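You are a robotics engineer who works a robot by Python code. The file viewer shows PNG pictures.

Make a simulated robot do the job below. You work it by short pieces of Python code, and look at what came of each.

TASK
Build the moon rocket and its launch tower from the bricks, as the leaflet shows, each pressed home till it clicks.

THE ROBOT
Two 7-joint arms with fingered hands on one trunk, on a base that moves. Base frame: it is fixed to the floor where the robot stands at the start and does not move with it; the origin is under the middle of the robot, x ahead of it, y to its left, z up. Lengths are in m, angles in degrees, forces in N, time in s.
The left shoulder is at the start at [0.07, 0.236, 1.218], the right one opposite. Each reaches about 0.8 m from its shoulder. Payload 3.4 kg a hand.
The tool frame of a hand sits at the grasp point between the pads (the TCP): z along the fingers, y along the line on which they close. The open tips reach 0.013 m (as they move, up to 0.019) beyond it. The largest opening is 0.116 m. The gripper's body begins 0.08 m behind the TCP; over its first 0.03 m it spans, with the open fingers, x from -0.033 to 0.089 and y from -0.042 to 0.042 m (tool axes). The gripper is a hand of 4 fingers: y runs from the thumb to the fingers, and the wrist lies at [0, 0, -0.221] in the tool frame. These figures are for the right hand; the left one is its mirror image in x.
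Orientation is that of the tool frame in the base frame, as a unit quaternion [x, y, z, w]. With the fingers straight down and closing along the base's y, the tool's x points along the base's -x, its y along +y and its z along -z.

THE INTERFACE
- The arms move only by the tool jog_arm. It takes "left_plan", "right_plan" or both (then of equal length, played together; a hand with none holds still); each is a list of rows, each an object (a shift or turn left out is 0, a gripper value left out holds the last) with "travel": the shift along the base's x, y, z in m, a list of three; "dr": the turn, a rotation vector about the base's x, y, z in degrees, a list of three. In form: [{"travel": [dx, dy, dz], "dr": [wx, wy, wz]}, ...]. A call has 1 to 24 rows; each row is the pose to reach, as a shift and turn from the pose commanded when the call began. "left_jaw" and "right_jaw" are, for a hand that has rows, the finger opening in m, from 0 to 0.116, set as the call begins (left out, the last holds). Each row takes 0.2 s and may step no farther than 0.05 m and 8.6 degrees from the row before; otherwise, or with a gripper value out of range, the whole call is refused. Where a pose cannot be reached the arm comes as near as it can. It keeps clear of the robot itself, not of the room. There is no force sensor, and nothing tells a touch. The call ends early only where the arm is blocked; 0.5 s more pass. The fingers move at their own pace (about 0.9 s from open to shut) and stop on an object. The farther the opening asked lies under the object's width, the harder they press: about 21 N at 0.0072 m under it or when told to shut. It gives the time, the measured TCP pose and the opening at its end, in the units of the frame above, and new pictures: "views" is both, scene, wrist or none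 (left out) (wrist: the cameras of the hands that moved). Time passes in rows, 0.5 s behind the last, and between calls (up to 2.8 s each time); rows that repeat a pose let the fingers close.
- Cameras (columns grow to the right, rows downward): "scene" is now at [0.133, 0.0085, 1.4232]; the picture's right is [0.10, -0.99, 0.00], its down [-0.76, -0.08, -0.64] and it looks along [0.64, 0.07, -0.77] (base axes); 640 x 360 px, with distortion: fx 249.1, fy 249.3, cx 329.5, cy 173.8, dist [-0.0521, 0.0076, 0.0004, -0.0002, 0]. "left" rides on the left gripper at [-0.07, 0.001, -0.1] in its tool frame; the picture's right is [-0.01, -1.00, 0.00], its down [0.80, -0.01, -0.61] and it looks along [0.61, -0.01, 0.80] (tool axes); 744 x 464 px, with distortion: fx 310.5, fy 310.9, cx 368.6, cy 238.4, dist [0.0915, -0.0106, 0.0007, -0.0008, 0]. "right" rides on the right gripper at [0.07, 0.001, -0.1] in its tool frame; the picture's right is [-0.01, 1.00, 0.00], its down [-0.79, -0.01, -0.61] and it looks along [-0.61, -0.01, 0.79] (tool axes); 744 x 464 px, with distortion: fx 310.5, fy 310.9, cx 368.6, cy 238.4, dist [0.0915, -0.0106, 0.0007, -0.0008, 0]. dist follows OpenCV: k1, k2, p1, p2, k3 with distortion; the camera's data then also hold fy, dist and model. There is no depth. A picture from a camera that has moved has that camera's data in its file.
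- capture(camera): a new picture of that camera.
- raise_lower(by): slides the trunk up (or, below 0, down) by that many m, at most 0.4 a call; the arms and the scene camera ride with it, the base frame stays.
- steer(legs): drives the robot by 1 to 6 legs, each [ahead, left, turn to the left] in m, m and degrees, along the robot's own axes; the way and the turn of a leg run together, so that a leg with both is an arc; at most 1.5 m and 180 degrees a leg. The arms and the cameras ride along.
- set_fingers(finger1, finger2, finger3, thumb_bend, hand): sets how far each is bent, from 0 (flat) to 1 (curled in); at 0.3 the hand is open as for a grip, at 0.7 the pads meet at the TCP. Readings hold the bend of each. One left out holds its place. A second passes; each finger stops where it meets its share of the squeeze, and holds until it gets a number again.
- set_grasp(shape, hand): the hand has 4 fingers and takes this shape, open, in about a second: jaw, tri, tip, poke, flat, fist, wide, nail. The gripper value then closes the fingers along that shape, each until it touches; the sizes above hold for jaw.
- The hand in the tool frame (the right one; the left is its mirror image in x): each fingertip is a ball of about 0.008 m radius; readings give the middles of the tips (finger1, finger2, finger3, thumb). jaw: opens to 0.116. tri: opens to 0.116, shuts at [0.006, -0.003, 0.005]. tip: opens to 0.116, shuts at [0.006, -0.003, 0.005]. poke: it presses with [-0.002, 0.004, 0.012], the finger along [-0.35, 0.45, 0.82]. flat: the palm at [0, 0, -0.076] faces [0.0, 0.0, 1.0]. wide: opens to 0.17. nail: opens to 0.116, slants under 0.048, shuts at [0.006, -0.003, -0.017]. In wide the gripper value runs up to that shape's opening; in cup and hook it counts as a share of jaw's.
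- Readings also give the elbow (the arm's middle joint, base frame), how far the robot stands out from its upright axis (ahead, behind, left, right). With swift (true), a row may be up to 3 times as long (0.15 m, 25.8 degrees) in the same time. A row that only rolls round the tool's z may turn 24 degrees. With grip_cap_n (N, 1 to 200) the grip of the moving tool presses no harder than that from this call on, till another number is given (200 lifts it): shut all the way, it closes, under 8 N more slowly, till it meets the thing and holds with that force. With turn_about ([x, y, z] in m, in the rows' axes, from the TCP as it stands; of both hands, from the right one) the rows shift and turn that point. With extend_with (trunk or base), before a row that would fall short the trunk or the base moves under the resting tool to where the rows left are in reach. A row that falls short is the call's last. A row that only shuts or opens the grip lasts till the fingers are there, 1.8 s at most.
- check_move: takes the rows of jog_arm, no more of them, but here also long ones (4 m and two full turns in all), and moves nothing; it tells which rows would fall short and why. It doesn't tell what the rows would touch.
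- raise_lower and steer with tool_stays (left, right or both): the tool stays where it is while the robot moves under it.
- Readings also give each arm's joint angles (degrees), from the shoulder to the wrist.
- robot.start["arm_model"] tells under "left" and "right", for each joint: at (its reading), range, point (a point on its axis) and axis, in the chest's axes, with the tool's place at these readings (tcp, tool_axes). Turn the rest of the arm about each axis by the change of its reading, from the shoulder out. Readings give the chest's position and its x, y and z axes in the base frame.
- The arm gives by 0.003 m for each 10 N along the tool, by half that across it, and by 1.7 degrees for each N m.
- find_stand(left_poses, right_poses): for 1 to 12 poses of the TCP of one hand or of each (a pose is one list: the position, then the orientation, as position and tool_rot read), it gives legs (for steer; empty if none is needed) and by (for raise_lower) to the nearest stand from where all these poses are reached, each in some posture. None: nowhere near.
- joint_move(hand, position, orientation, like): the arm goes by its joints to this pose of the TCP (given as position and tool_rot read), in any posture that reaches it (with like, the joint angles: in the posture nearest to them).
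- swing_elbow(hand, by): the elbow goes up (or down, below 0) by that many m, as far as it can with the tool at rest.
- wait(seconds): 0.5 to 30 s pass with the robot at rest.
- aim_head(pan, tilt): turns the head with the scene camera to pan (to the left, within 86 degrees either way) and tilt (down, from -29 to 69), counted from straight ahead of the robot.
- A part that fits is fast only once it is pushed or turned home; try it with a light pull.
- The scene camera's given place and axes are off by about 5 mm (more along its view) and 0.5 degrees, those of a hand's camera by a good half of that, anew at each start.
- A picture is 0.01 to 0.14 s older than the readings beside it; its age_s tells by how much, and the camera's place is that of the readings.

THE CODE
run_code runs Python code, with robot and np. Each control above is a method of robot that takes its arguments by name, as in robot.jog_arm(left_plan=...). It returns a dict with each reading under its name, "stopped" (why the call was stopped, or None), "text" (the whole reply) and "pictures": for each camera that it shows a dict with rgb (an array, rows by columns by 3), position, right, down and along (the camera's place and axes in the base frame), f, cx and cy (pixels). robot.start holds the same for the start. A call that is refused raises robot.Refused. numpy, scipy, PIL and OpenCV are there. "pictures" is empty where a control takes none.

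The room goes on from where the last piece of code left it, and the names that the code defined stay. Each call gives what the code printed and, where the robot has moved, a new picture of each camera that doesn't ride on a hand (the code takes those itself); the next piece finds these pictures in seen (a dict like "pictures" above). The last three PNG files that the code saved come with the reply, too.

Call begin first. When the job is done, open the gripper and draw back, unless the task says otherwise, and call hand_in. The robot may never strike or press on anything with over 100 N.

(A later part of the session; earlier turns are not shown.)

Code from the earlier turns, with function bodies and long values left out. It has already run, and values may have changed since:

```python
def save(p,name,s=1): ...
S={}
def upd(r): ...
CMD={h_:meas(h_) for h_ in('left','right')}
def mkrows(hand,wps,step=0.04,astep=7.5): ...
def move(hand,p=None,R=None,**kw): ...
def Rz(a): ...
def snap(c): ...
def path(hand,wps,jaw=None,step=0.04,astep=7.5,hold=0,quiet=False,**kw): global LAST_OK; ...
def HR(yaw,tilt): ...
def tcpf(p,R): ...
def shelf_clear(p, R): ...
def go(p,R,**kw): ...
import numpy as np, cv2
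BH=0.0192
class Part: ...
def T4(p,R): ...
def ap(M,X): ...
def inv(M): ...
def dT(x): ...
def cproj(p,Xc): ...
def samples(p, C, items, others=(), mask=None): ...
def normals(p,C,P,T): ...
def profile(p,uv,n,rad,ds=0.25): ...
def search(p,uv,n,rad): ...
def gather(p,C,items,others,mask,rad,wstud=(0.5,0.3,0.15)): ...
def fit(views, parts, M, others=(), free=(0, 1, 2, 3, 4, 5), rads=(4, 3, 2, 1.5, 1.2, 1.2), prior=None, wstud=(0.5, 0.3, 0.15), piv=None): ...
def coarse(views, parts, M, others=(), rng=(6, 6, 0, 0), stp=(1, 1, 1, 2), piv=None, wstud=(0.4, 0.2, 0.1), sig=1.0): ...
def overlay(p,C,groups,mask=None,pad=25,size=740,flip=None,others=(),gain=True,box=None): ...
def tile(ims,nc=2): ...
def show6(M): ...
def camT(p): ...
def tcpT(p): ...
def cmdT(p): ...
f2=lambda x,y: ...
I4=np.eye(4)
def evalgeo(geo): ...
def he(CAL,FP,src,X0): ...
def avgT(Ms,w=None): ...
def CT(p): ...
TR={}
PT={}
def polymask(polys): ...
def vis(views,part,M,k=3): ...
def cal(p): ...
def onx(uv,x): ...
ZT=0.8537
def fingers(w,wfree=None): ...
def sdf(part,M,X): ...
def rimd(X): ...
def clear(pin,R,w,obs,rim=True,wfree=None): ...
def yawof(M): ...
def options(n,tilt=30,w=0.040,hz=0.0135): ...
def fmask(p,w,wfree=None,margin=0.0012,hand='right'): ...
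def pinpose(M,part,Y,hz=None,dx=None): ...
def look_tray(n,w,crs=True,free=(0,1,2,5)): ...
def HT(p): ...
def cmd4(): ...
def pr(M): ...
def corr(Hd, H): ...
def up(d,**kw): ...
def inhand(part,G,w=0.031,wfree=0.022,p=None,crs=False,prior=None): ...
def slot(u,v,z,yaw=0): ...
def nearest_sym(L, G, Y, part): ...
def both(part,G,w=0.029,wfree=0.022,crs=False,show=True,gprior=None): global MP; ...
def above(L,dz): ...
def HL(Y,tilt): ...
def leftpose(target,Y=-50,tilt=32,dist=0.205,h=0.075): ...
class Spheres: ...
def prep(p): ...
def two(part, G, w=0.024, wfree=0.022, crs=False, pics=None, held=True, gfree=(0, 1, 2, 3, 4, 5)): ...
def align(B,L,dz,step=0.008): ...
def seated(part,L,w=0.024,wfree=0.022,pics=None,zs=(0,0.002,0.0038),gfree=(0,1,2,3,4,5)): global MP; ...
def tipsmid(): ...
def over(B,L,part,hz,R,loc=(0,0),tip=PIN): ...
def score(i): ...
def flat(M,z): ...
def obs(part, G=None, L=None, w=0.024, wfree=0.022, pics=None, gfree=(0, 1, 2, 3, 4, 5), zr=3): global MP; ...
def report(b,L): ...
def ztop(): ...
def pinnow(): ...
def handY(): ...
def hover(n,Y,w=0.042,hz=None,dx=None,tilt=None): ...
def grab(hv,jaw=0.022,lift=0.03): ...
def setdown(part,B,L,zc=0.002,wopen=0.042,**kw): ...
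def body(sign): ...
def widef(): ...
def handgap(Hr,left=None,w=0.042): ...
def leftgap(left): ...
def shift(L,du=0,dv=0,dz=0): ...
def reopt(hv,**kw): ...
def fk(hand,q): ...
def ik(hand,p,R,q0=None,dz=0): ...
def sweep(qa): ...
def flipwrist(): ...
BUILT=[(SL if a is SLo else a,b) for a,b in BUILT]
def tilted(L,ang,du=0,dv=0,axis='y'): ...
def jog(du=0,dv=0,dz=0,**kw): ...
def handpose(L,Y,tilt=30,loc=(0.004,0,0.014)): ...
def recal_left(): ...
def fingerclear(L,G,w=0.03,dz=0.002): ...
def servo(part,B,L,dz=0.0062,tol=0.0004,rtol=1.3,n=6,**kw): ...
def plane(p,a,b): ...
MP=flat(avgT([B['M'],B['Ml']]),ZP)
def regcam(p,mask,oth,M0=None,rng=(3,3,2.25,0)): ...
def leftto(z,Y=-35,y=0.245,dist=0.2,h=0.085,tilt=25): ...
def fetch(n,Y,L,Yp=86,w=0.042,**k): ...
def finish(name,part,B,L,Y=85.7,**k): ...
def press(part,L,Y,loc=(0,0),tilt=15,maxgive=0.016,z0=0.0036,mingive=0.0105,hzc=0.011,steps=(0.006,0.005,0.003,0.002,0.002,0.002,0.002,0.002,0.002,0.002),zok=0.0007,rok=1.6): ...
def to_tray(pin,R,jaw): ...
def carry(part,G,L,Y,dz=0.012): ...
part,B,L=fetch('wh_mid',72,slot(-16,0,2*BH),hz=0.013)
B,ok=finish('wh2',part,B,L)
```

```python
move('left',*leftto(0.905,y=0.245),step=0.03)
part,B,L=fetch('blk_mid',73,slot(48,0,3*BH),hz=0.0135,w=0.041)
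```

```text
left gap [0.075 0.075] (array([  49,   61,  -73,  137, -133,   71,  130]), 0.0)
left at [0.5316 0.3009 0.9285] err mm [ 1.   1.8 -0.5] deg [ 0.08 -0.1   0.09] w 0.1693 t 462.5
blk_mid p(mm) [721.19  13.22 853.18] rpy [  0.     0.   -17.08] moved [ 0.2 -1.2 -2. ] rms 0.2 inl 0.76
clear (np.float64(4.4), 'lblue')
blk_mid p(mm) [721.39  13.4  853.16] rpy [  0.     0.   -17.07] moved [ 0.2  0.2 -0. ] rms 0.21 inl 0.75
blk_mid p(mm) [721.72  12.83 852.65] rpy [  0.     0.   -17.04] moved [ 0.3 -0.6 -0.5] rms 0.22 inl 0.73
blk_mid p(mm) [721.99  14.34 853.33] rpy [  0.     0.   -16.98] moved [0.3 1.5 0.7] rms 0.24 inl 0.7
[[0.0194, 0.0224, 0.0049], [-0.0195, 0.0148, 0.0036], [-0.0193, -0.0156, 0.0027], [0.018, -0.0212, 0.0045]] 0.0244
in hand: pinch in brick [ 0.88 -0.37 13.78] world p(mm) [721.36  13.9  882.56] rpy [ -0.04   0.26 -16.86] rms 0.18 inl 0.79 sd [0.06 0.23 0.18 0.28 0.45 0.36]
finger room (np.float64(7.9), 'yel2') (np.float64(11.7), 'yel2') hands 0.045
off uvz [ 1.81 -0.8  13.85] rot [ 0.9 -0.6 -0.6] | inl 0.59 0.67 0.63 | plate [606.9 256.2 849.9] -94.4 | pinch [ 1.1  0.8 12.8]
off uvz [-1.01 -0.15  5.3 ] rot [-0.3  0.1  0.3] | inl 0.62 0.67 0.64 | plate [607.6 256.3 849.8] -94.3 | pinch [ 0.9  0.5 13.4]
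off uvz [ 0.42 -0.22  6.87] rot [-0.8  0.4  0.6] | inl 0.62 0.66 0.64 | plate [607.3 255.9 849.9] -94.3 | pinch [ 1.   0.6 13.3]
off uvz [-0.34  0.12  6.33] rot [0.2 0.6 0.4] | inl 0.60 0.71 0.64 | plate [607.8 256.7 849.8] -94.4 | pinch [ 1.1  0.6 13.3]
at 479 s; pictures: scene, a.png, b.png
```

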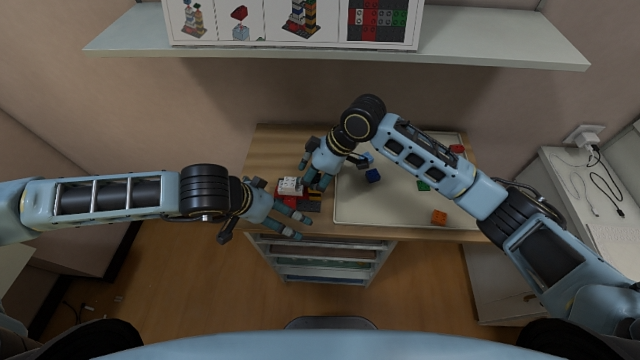

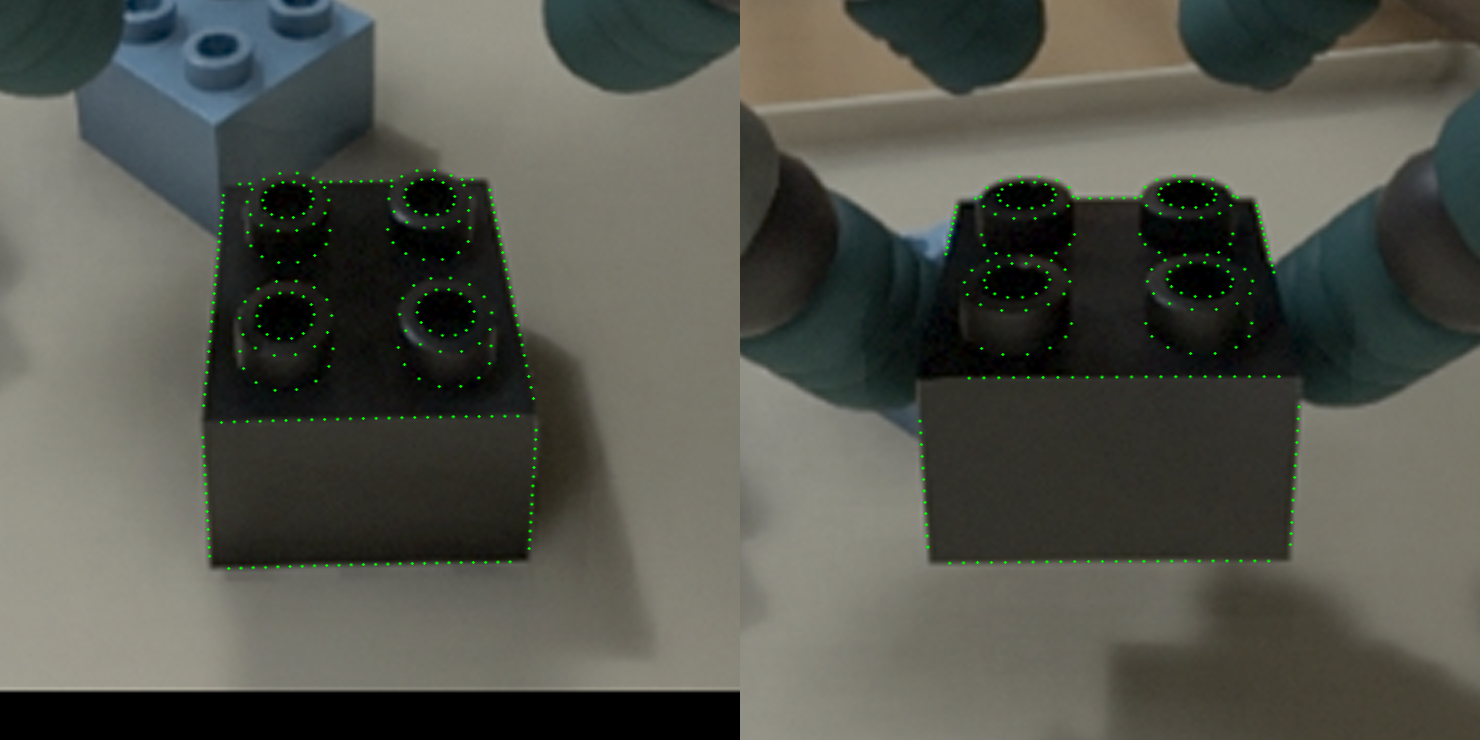

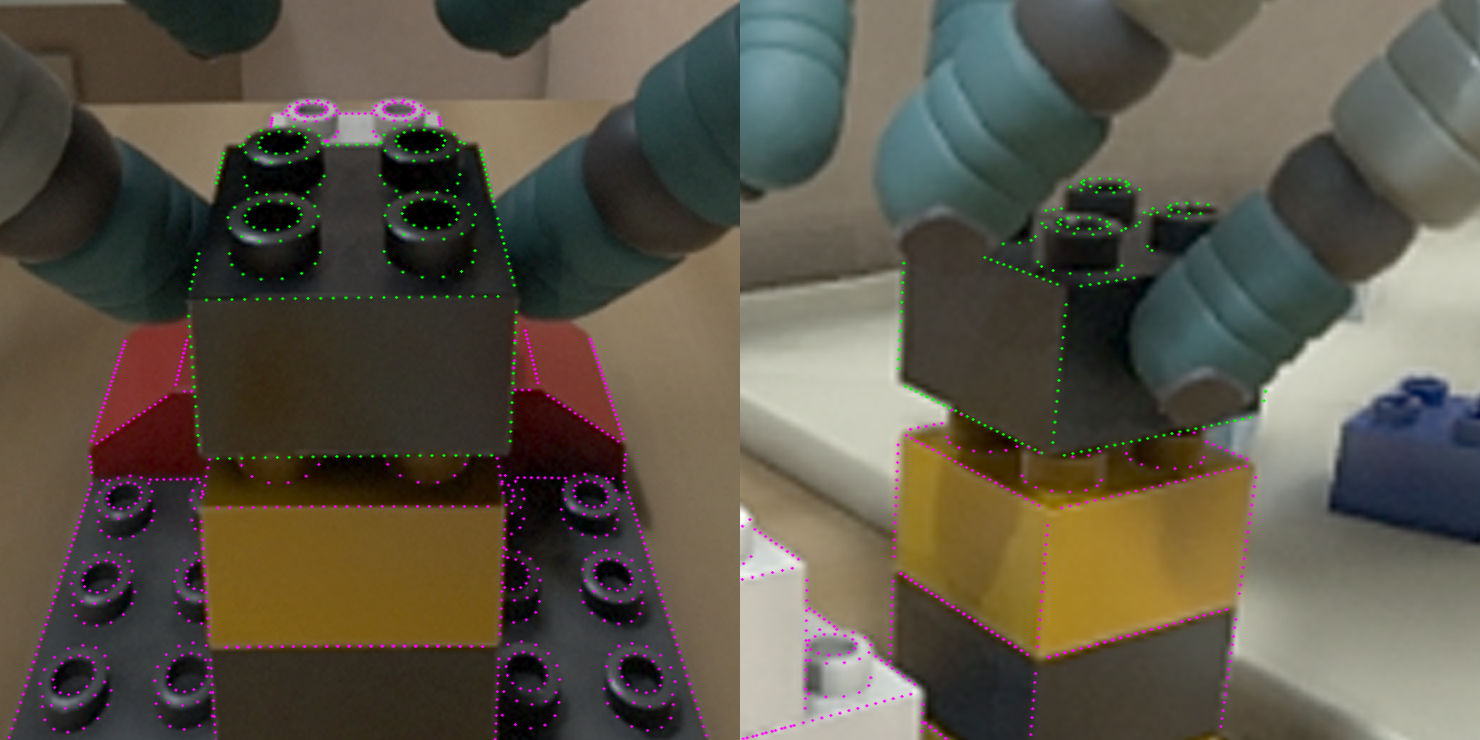

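```python
B,ok=finish('blk3',part,B,L)
```

```text
off uvz [-0.34  0.12  6.33] rot [0.2 0.6 0.4] | inl 0.60 0.71 0.64 | plate [607.8 256.7 849.8] -94.4 | pinch [ 1.1  0.6 13.3]
off uvz [ 0.1  -0.04  3.36] rot [ 0.4 -0.8  0.1] | inl 0.61 0.67 0.64 | plate [607.5 256.9 849.6] -94.0 | pinch [ 1.1  0.5 12.8]
off uvz [0.21 0.18 3.37] rot [ 0.4 -1.   0.1] | inl 0.59 0.74 0.64 | plate [607.  257.  850.1] -94.1 | pinch [ 1.4  0.8 41.8]
off uvz [-0.2   0.08  3.35] rot [ 0.3 -0.3  0.1] | inl 0.60 0.75 0.63 | plate [607.6 256.7 848. ] -94.1 | pinch [-0.2  0.2 38.7]
off uvz [-0.11  0.14  3.42] rot [ 0.5 -0.7 -0. ] | inl 0.61 0.73 0.64 | plate [607.7 256.  849.9] -94.1 | pinch [-0.1  0.  33.3]
 dep 9 give [-1.   0.4  4.1] off uvz [0.38 0.26 0.47] rot [ 1.9 -1.6 -1. ] | inl 0.49 0.74 0.64 | plate [606.8 256.5 849.1] -94.1 | pinch [ 0.5  0.1 32.2]
 dep 14 give [-1.2 -0.1  7.7] off uvz [-0.11  0.1  -0.  ] rot [-0.1  0.1  0.1] | inl 0.64 0.75 0.64 | plate [607.  257.6 849.8] -94.1 | pinch [-0.2 -1.  30.9]
 dep 17 give [-1.4 -0.1 10.4] off uvz [-0.15  0.1   0.02] rot [-0.   0.   0.5] | inl 0.64 0.74 0.64 | plate [607.  257.6 849.8] -94.1 | pinch [-0.4 -1.  30.6]
 dep 19 give [-1.6 -0.1 12.2] off uvz [-0.14  0.11 -0.01] rot [0.  0.  0.3] | inl 0.66 0.73 0.63 | plate [606.9 257.  849.7] -94.1 | pinch [-0.5 -1.  30.4]
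off uvz [-0.17 -0.16  0.02] rot [-0.4  0.4  0.6] | inl 0.57 0.75 0.63 | plate [607.5 257.7 850. ] -94.2 | pinch [ 0.  -0.2 48.9]
HOME
at 492 s; pictures: scene, b.png
```

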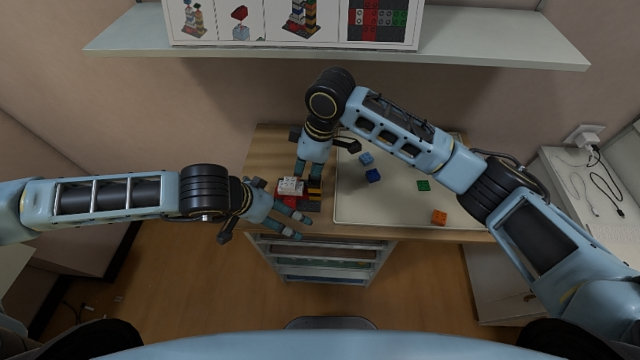

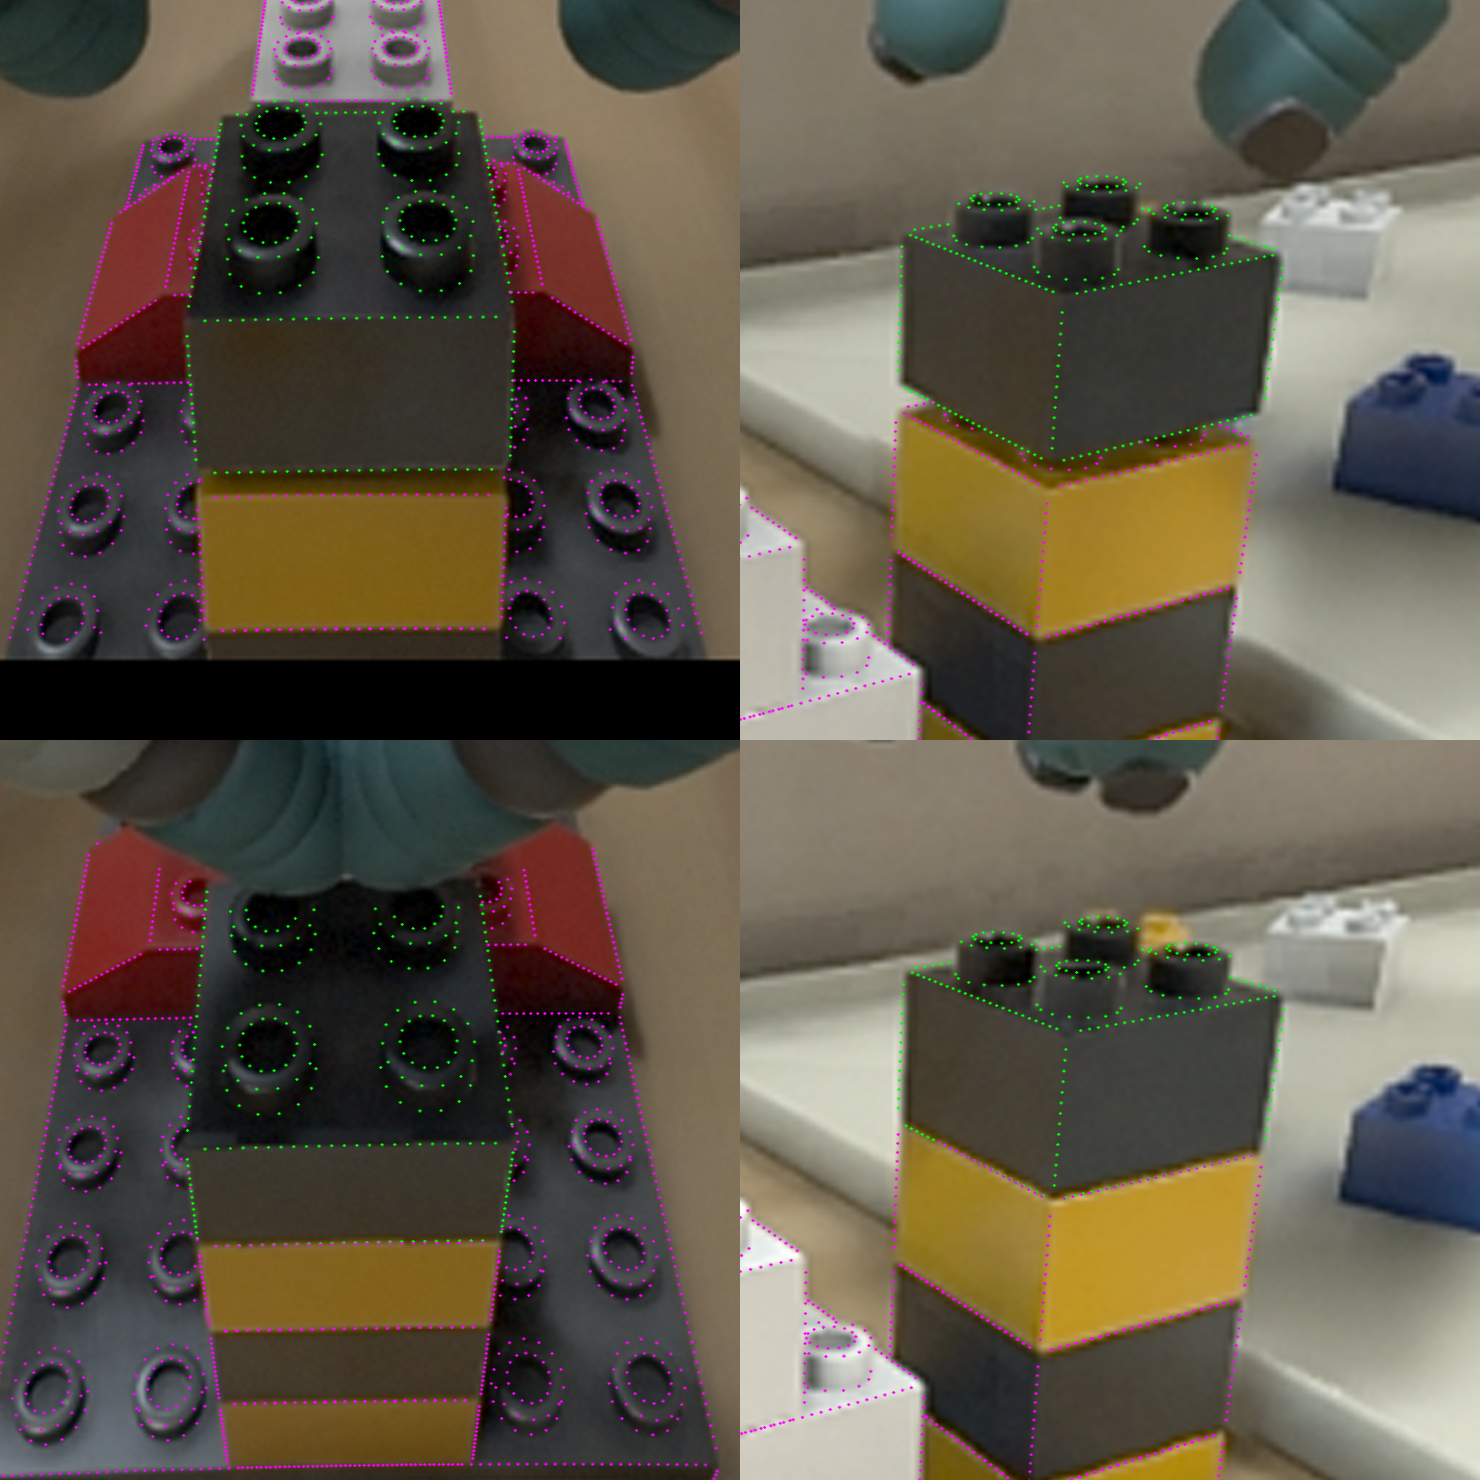

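```python
def wall_clear(X,r): return (0.857+0.062*(X[:,1]-0.01)-X[:,0]-r).min()
def gopath(wps,**kw):
    w2=[(tcpf(w[0],w[1]),w[1])+tuple(w[2:]) for w in wps]
    rows=mkrows('right',w2,0.01,3)
    c=min(shelf_clear(a,b) for a,b in rows)
    if c<0.005: raise RuntimeError('shelf clearance %.3f'%c)
    w=kw.get('jaw',None); w=S['right_grip_width'] if w is None else w
    A=np.vstack([fingers(max(w,0.03) if w>0.01 else 0),body(1)])
    for a,b in rows:
        X=a+b.apply(A[:,:3])
        if wall_clear(X,A[:,3])<0: raise RuntimeError('wall %s'%a)
        if X[:,1].max()>0.15:
            g=min((sdf(p_,MP@M_,X)-A[:,3]).min() for p_,M_ in BUILT[-6:])
            if g<0.001: raise RuntimeError('model clearance %.4f at %s'%(g,a))
            hg=handgap(T4(a,b),w=w)
            if hg<0.005: raise RuntimeError('hand gap %.4f at %s'%(hg,a))
    return path('right',w2,**kw)
move('left',*leftto(0.908,y=0.255),step=0.03)
part,B,L=fetch('blue',19,slot(-16,0,3*BH),hz=0.013,w=0.042)
```

```text
left gap [0.085 0.078] (array([  47,   64,  -71,  138, -132,   70,  129]), 0.0)
left at [0.5321 0.3101 0.9317] err mm [ 1.7  1.  -0.3] deg [-0.06 -0.17  0.07] w 0.1693 t 492.9
blue p(mm) [662.1   51.62 853.32] rpy [ 0.   0.  19.5] moved [-0.2 -1.5  0.1] rms 0.21 inl 0.75
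clear (np.float64(11.3), 'lblue')
blue p(mm) [661.81  51.87 853.74] rpy [ 0.   0.  19.5] moved [-0.3  0.2  0.4] rms 0.24 inl 0.7
blue p(mm) [662.    51.54 854.1 ] rpy [ 0.    0.   19.46] moved [ 0.2 -0.3  0.4] rms 0.23 inl 0.7
[[0.0191, 0.022, 0.0038], [-0.0189, 0.0127, 0.0019], [-0.019, -0.0132, 0.0019], [0.0182, -0.021, 0.0052]] 0.0257
in hand: pinch in brick [ 0.15 -1.09 12.89] world p(mm) [660.59  53.77 883.15] rpy [-0.23  0.17 19.57] rms 0.22 inl 0.73 sd [0.24 0.06 0.17 0.44 0.3  0.35]
finger room (np.float64(7.3), 'wh2') (np.float64(11.0), 'wh2') hands 0.039
off uvz [-0.19 -0.33 14.85] rot [-0.5 -0.3 -0.1] | inl 0.58 0.71 0.63 | plate [607.5 256.2 850. ] -94.2 | pinch [ 1.  -0.8 12.5]
off uvz [-0.6  -0.47  4.99] rot [ 0.4  0.1 -0.2] | inl 0.59 0.69 0.63 | plate [607.8 257.3 848.9] -94.1 | pinch [ 0.7 -0.8 12.9]
off uvz [ 0.4  -0.53  6.05] rot [0.  0.2 0. ] | inl 0.58 0.70 0.63 | plate [607.1 256.9 849.6] -94.1 | pinch [ 0.6 -1.  13.1]
off uvz [0.31 0.38 6.24] rot [0.2 0.2 0. ] | inl 0.58 0.70 0.63 | plate [607.  257.5 850. ] -94.1 | pinch [ 0.5 -1.1 13.2]
at 510 s; pictures: scene, a.png, b.png
```

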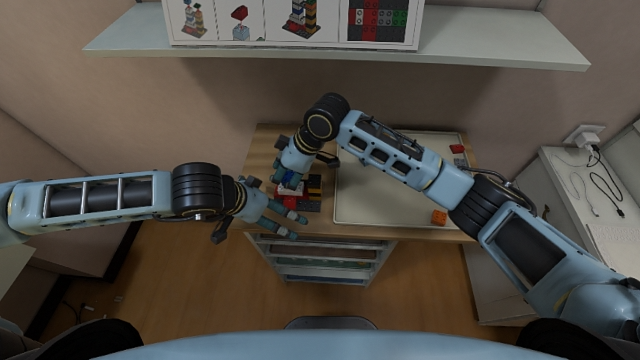

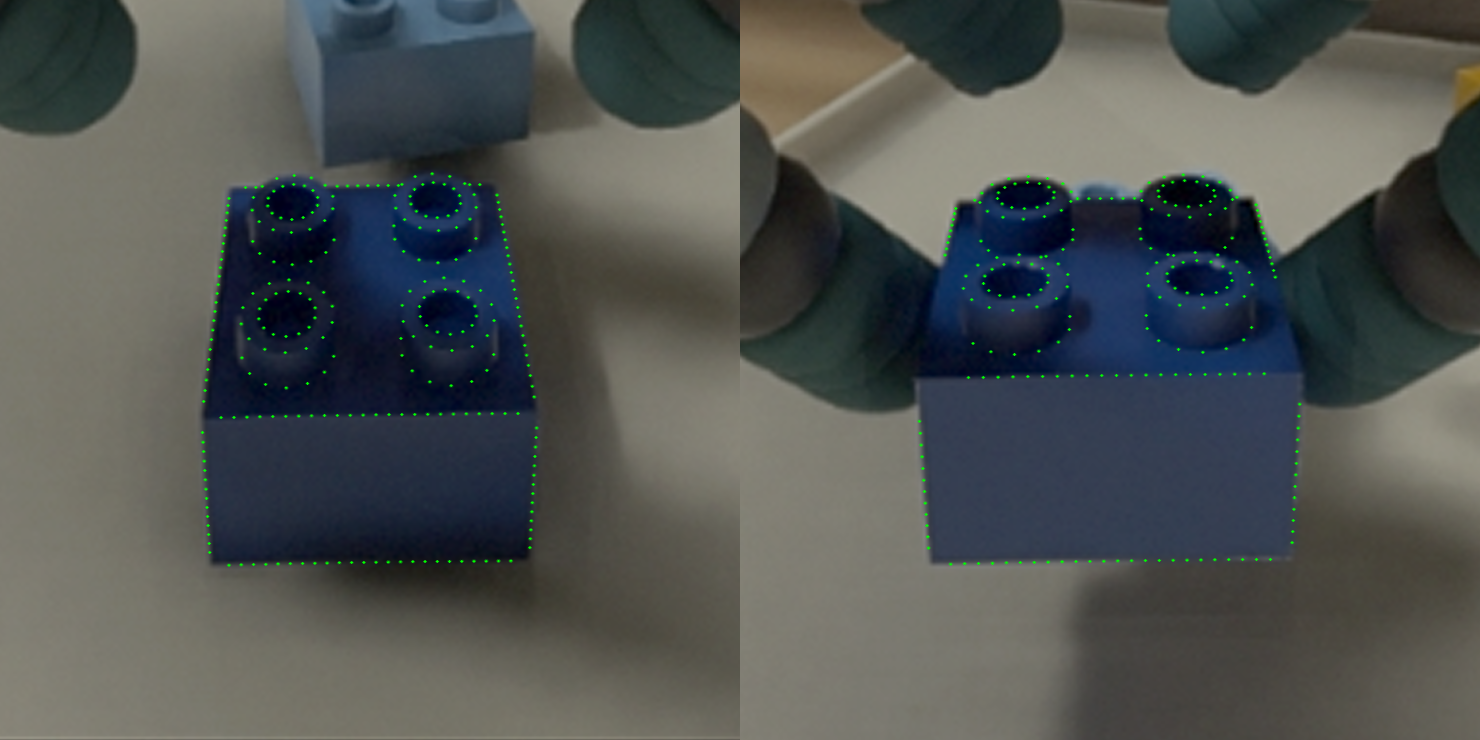

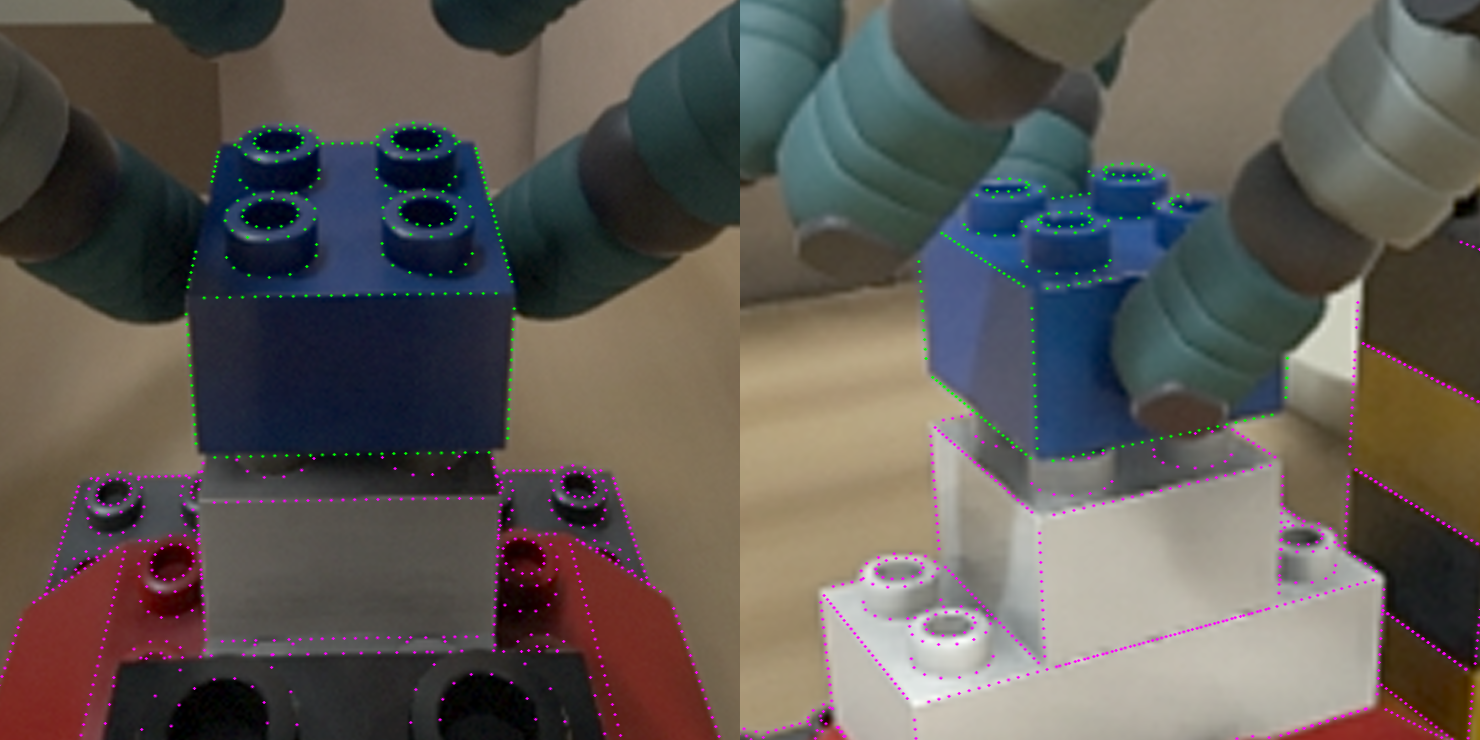

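```python
B,ok=finish('blue3',part,B,L)
```

```text
off uvz [0.31 0.38 6.24] rot [0.2 0.2 0. ] | inl 0.58 0.70 0.63 | plate [607.  257.5 850. ] -94.1 | pinch [ 0.5 -1.1 13.2]
off uvz [-0.09  0.18  3.51] rot [ 0.7  0.3 -0.1] | inl 0.60 0.68 0.65 | plate [606.9 256.9 850.3] -94.1 | pinch [ 0.6 -1.  12.3]
off uvz [-0.18  0.08  3.26] rot [ 0.2  1.  -0.1] | inl 0.61 0.71 0.63 | plate [607.6 257.  850.1] -94.0 | pinch [-0.  -1.2 42.1]
off uvz [-0.29  0.09  3.36] rot [ 0.1  1.4 -0.3] | inl 0.62 0.72 0.62 | plate [607.6 256.2 849.9] -94.1 | pinch [ 0.6  0.7 39.4]
off uvz [-0.27  0.13  3.33] rot [ 0.2  1.3 -0.1] | inl 0.61 0.72 0.63 | plate [606.9 257.  850.1] -94.1 | pinch [ 0.5 -0.4 33.3]
 dep 9 give [-0.1  1.4  4.6] off uvz [-0.39 -0.09  2.05] rot [ 2.3 -4.4  0.3] | inl 0.61 0.69 0.62 | plate [607.2 256.9 849.7] -94.1 | pinch [-1.4 -1.3 30.1]
 dep 14 give [0.6 1.  7.7] off uvz [-0.38 -0.    0.1 ] rot [-0.   0.4  0.4] | inl 0.58 0.71 0.63 | plate [607.8 258.1 849.8] -94.2 | pinch [-0.5 -0.3 30.2]
 dep 17 give [ 0.8  1.  10.4] off uvz [-0.42  0.14  0.13] rot [0.2 0.7 0.2] | inl 0.58 0.65 0.63 | plate [607.8 258.1 849.8] -94.1 | pinch [-0.4 -0.5 29.9]
 dep 19 give [-0.1 -0.6 11.9] off uvz [-0.37  0.13  0.19] rot [0.4 0.5 0.2] | inl 0.60 0.67 0.63 | plate [607.6 256.4 849.7] -94.0 | pinch [-0.3 -0.2 29.3]
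off uvz [-0.2  -0.1   0.11] rot [-0.7  0.6  0.2] | inl 0.60 0.71 0.62 | plate [606.6 258.5 850.3] -94.2 | pinch [ 0.4 -0.2 48.6]
HOME
at 522 s; pictures: scene, b.png
```

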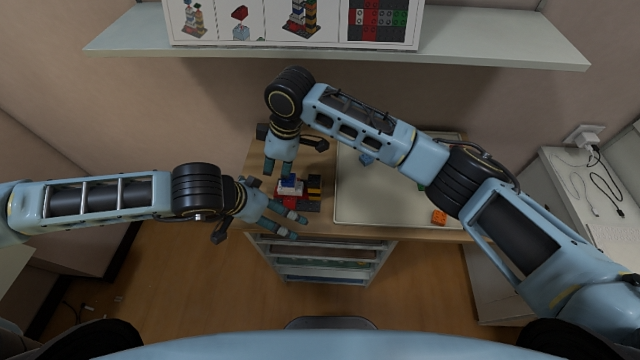

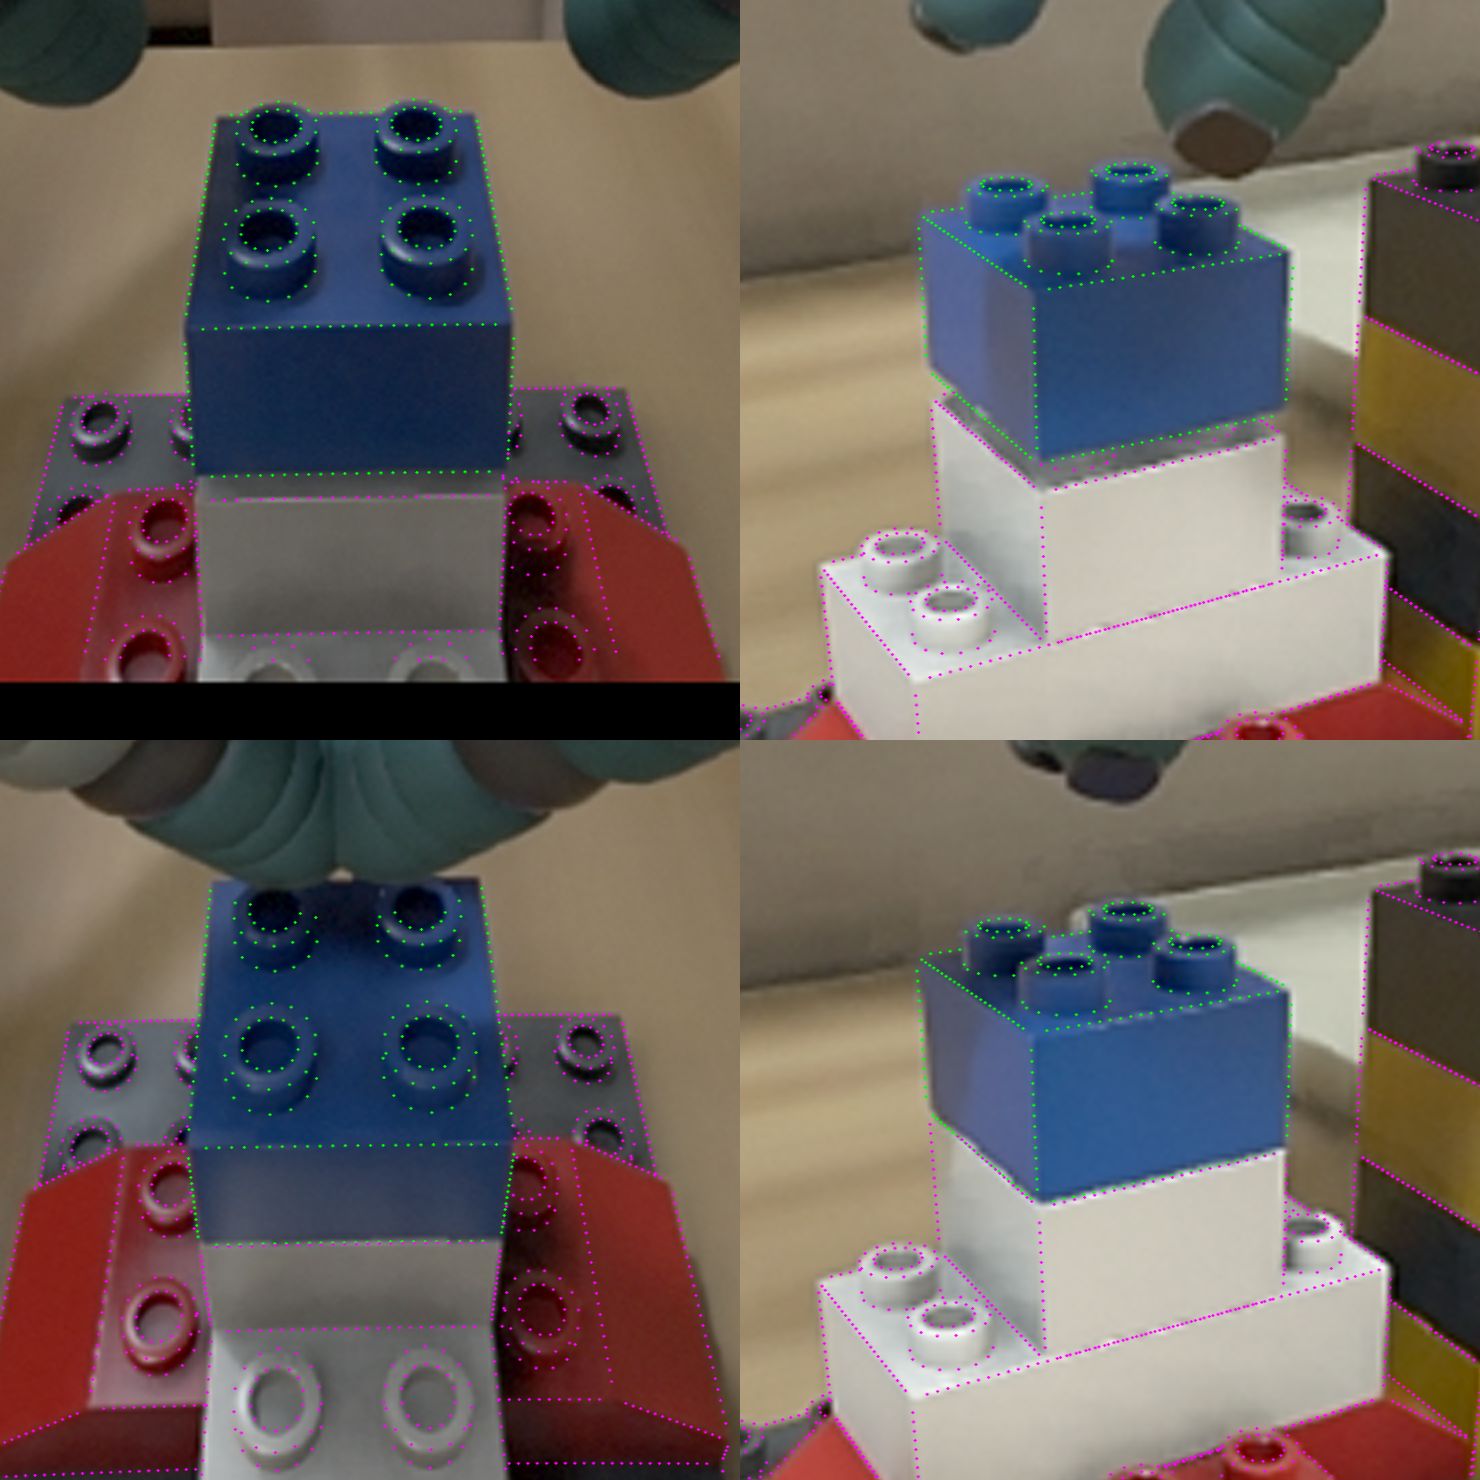

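```python
def allclear(n,Y,tilt,w,hz=0.013,dx=None,fw=0):
    pin,Y=pinpose(TR[n],PT[n],Y,hz,dx); pin=pin+Rz(Y).apply([fw,0,0]); R=HR(Y,tilt); A=np.vstack([fingers(w),body(1)]); X=tcpf(pin,R)+R.apply(A[:,:3])
    o={k:round((sdf(PT[k],TR[k],X)-A[:,3]).min()*1e3,1) for k in TR if k!=n}; k=min(o,key=o.get)
    print(n,round(Y),tilt,w,'wall',round(wall_clear(X,A[:,3])*1e3,1),k,o[k],'rim',round((rimd(X)-A[:,3]).min()*1e3,1),'floor',round(((X[:,2]-A[:,3]).min()-ZT)*1e3,1),ik('right',tcpf(pin,R),R)[:2])
for tl in(30,35,38,42): allclear('yel_far',41,tl,0.038)
for tl in(30,35): allclear('wh_far',29,tl,0.04)
```

```text
yel_far 41 30 0.038 wall -4.6 wh_far 22.3 rim 6.8 floor 5.5 (array([  64,   27,  -73,   55,   78,  -52, -109]), 0.0)
yel_far 41 35 0.038 wall -1.3 wh_far 20.0 rim 6.8 floor 5.5 (array([  62,   31,  -73,   60,   79,  -46, -109]), 0.0)
yel_far 41 38 0.038 wall 0.7 wh_far 18.4 rim 6.8 floor 5.5 (array([  61,   33,  -73,   62,   80,  -43, -110]), 0.0)
yel_far 41 42 0.038 wall 3.4 wh_right 11.8 rim 6.8 floor 5.5 (array([  59,   35,  -72,   65,   82,  -38, -111]), 0.0)
wh_far 29 30 0.04 wall 18.7 yel_far 2.0 rim 17.3 floor 5.6 (array([ 58,  38, -68,  69,  68, -52, -91]), 0.0)
wh_far 29 35 0.04 wall 20.2 yel_far 5.2 rim 20.4 floor 5.6 (array([ 55,  42, -67,  73,  66, -46, -90]), 0.0)
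at 522 s; pictures: none, as the robot has not moved
```

```python
def drag(n,Y,tilt,vec,loc=(0,0),hc=0.0115,pressmm=1.2):
    part=PT[n]; R=HR(Y,tilt); pt=ap(TR[n],np.array([[loc[0],loc[1],part.h+hc]]))[0]
    to_tray(pt+[0,0,0.018],R,0.0); upd(robot.wait(seconds=0.6))
    for hgt in(0.005,None):
        p,C,m,M=look_tray(n,-0.004); M[2,3]=(M[2,3]+ZT-0.0004)/2; TR[n]=M; pt=ap(M,np.array([[loc[0],loc[1],part.h+hc]]))[0]
        a,b=corr(T4(tcpf(pt+[0,0,hgt or 0],R),R),HT(p))
        if hgt: move('right',a,b,quiet=True,hold=1)
    o1=overlay(p,C,[[(part,M)]],m,pad=45,flip=True)
    move('right',a-[0,0,pressmm*1e-3],b,step=0.003,hold=1)
    move('right',CMD['right'][0]+np.r_[vec,0],step=0.004,hold=1); up(0.02,step=0.006,quiet=True)
    M0=TR[n].copy(); M0[:2,3]+=vec; p=snap('right'); C=CT(p); m=fmask(p,-0.004); v=[(p,C,m)]
    M=coarse(v,[(part,I4)],M0,rng=(8,8,0,20),stp=(1,1,1,2.5)); M,inf=fit(v,[(part,I4)],M,free=(0,1,2,5)); print(n,show6(M),round(inf['inl'],2)); TR[n]=M
    save(tile([o1,overlay(p,C,[[(part,M)]],m,pad=70,flip=True)]),'b.png')
drag('yel_far',10,35,np.array([-0.034,0.008]))
```

```text
yel_far p(mm) [803.94   6.69 853.52] rpy [ 0.    0.   41.61] moved [-0.1 -1.5 -0.7] rms 0.21 inl 0.75
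yel_far p(mm) [804.58   6.3  854.  ] rpy [ 0.    0.   41.56] moved [ 0.6 -0.4  0.6] rms 0.18 inl 0.8
right at [0.8169 0.008  0.8984] err mm [-1.1 -0.8  2.2] deg [ 0.15 -0.07 -0.37] w 0.0001 t 530.9
right at [0.7827 0.0163 0.8982] err mm [-1.3 -0.5  2. ] deg [ 0.27 -0.21 -0.33] w 0.0001 t 533.2
yel_far p(mm) [775.79  15.04 853.72] rpy [ 0.    0.   34.33] 0.78
at 534 s; pictures: scene, b.png
```

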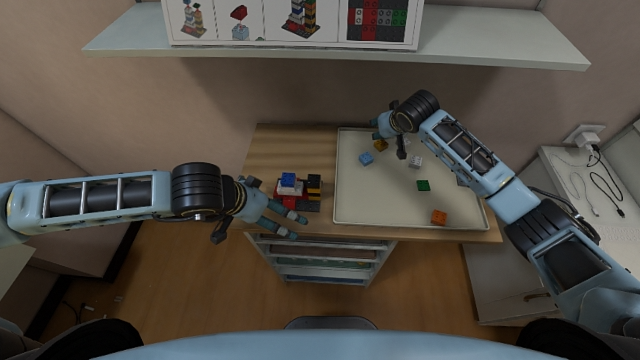

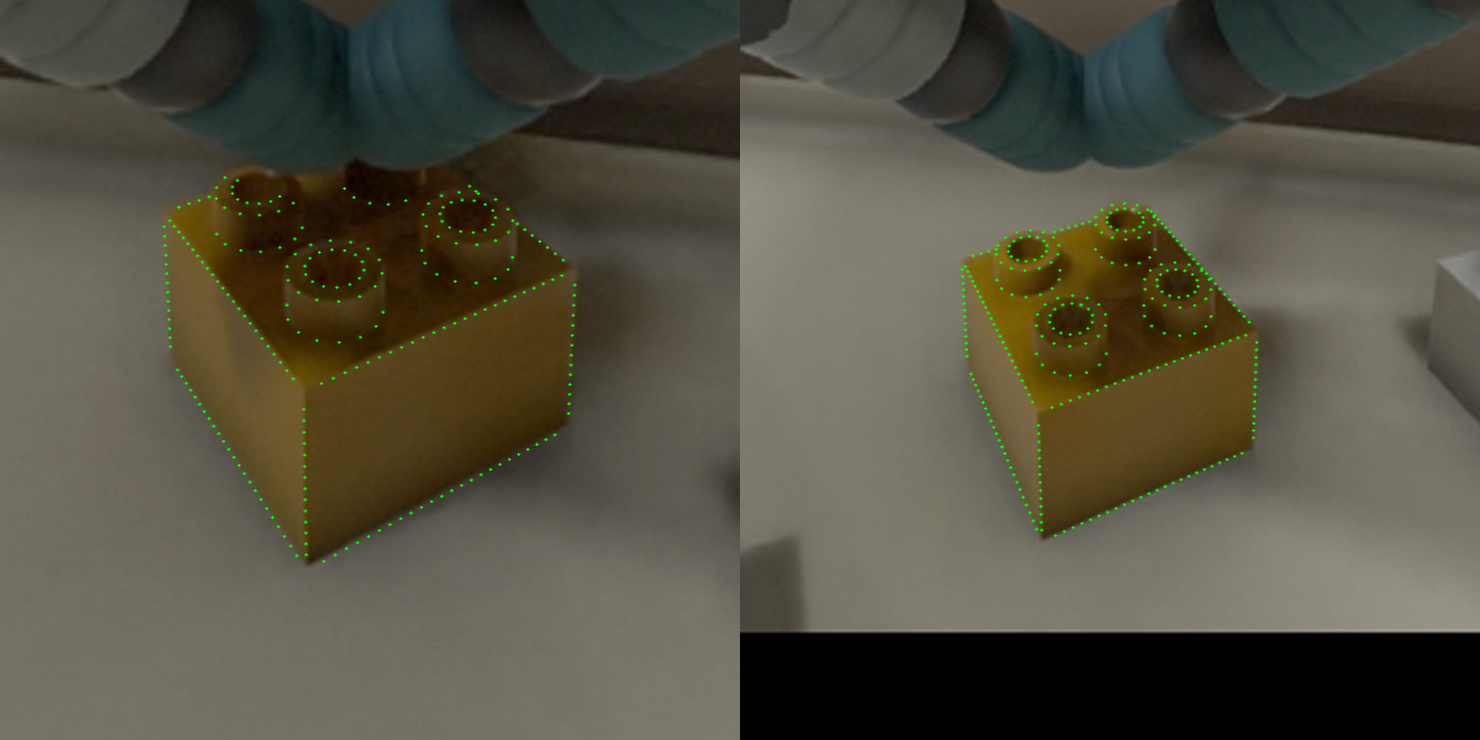

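```python
allclear('yel_far',34,30,0.042)
move('left',*leftto(0.922,y=0.247),step=0.03)
part,B,L=fetch('yel_far',34,slot(48,0,4*BH),hz=0.013,w=0.042)
```

```text
yel_far 34 30 0.042 wall 27.1 wh_far 3.4 rim 22.0 floor 5.0 (array([ 59,  32, -70,  70,  64, -54, -89]), 0.0)
left gap [0.079 0.092] (array([  50,   63,  -70,  139, -130,   72,  130]), 0.0)
left at [0.5304 0.3005 0.9457] err mm [ 0.2 -0.6 -0.3] deg [ 0.08 -0.1   0.09] w 0.1693 t 535.2
yel_far p(mm) [775.4  15.5 852.6] rpy [ 0.    0.   34.38] moved [-0.4  0.5 -1.1] rms 0.23 inl 0.72
clear (np.float64(2.9), 'wh_far')
yel_far p(mm) [774.9   16.39 852.43] rpy [ 0.    0.   34.32] moved [-0.5  0.9 -0.2] rms 0.22 inl 0.72
yel_far p(mm) [774.93  16.15 852.55] rpy [ 0.    0.   34.15] moved [ 0.  -0.2  0.1] rms 0.25 inl 0.67
[[0.019, 0.0215, 0.0042], [-0.0187, 0.0128, 0.0036], [-0.0188, -0.013, 0.0027], [0.0178, -0.0217, 0.0042]] 0.0251
in hand: pinch in brick [ 0.2  -0.03 12.28] world p(mm) [774.84  16.4  884.  ] rpy [-0.52 -0.3  34.07] rms 0.26 inl 0.66 sd [0.25 0.06 0.19 0.45 0.38 0.36]
finger room (np.float64(7.6), 'blk3') (np.float64(11.3), 'blk3') hands 0.045
off uvz [ 1.81 -1.03 14.24] rot [ 0.3  0.3 -0.2] | inl 0.63 0.69 0.61 | plate [606.7 257.4 849.6] -94.2 | pinch [ 0.7 -0.4 11.9]
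off uvz [-0.5  -0.26  5.66] rot [-0.4 -0.3 -0.1] | inl 0.67 0.68 0.61 | plate [606.8 257.8 850. ] -94.1 | pinch [ 0.7 -0.  12. ]
off uvz [-0.44 -0.27  5.73] rot [-0.3 -0.1 -0.3] | inl 0.66 0.68 0.61 | plate [606.7 257.7 850. ] -94.1 | pinch [ 0.7 -0.1 12. ]
off uvz [-0.19 -0.35  6.18] rot [-0.9 -0.2  0.1] | inl 0.65 0.68 0.61 | plate [606.7 257.9 850. ] -94.1 | pinch [ 0.7 -0.2 12.1]
at 550 s; pictures: scene, a.png, b.png
```

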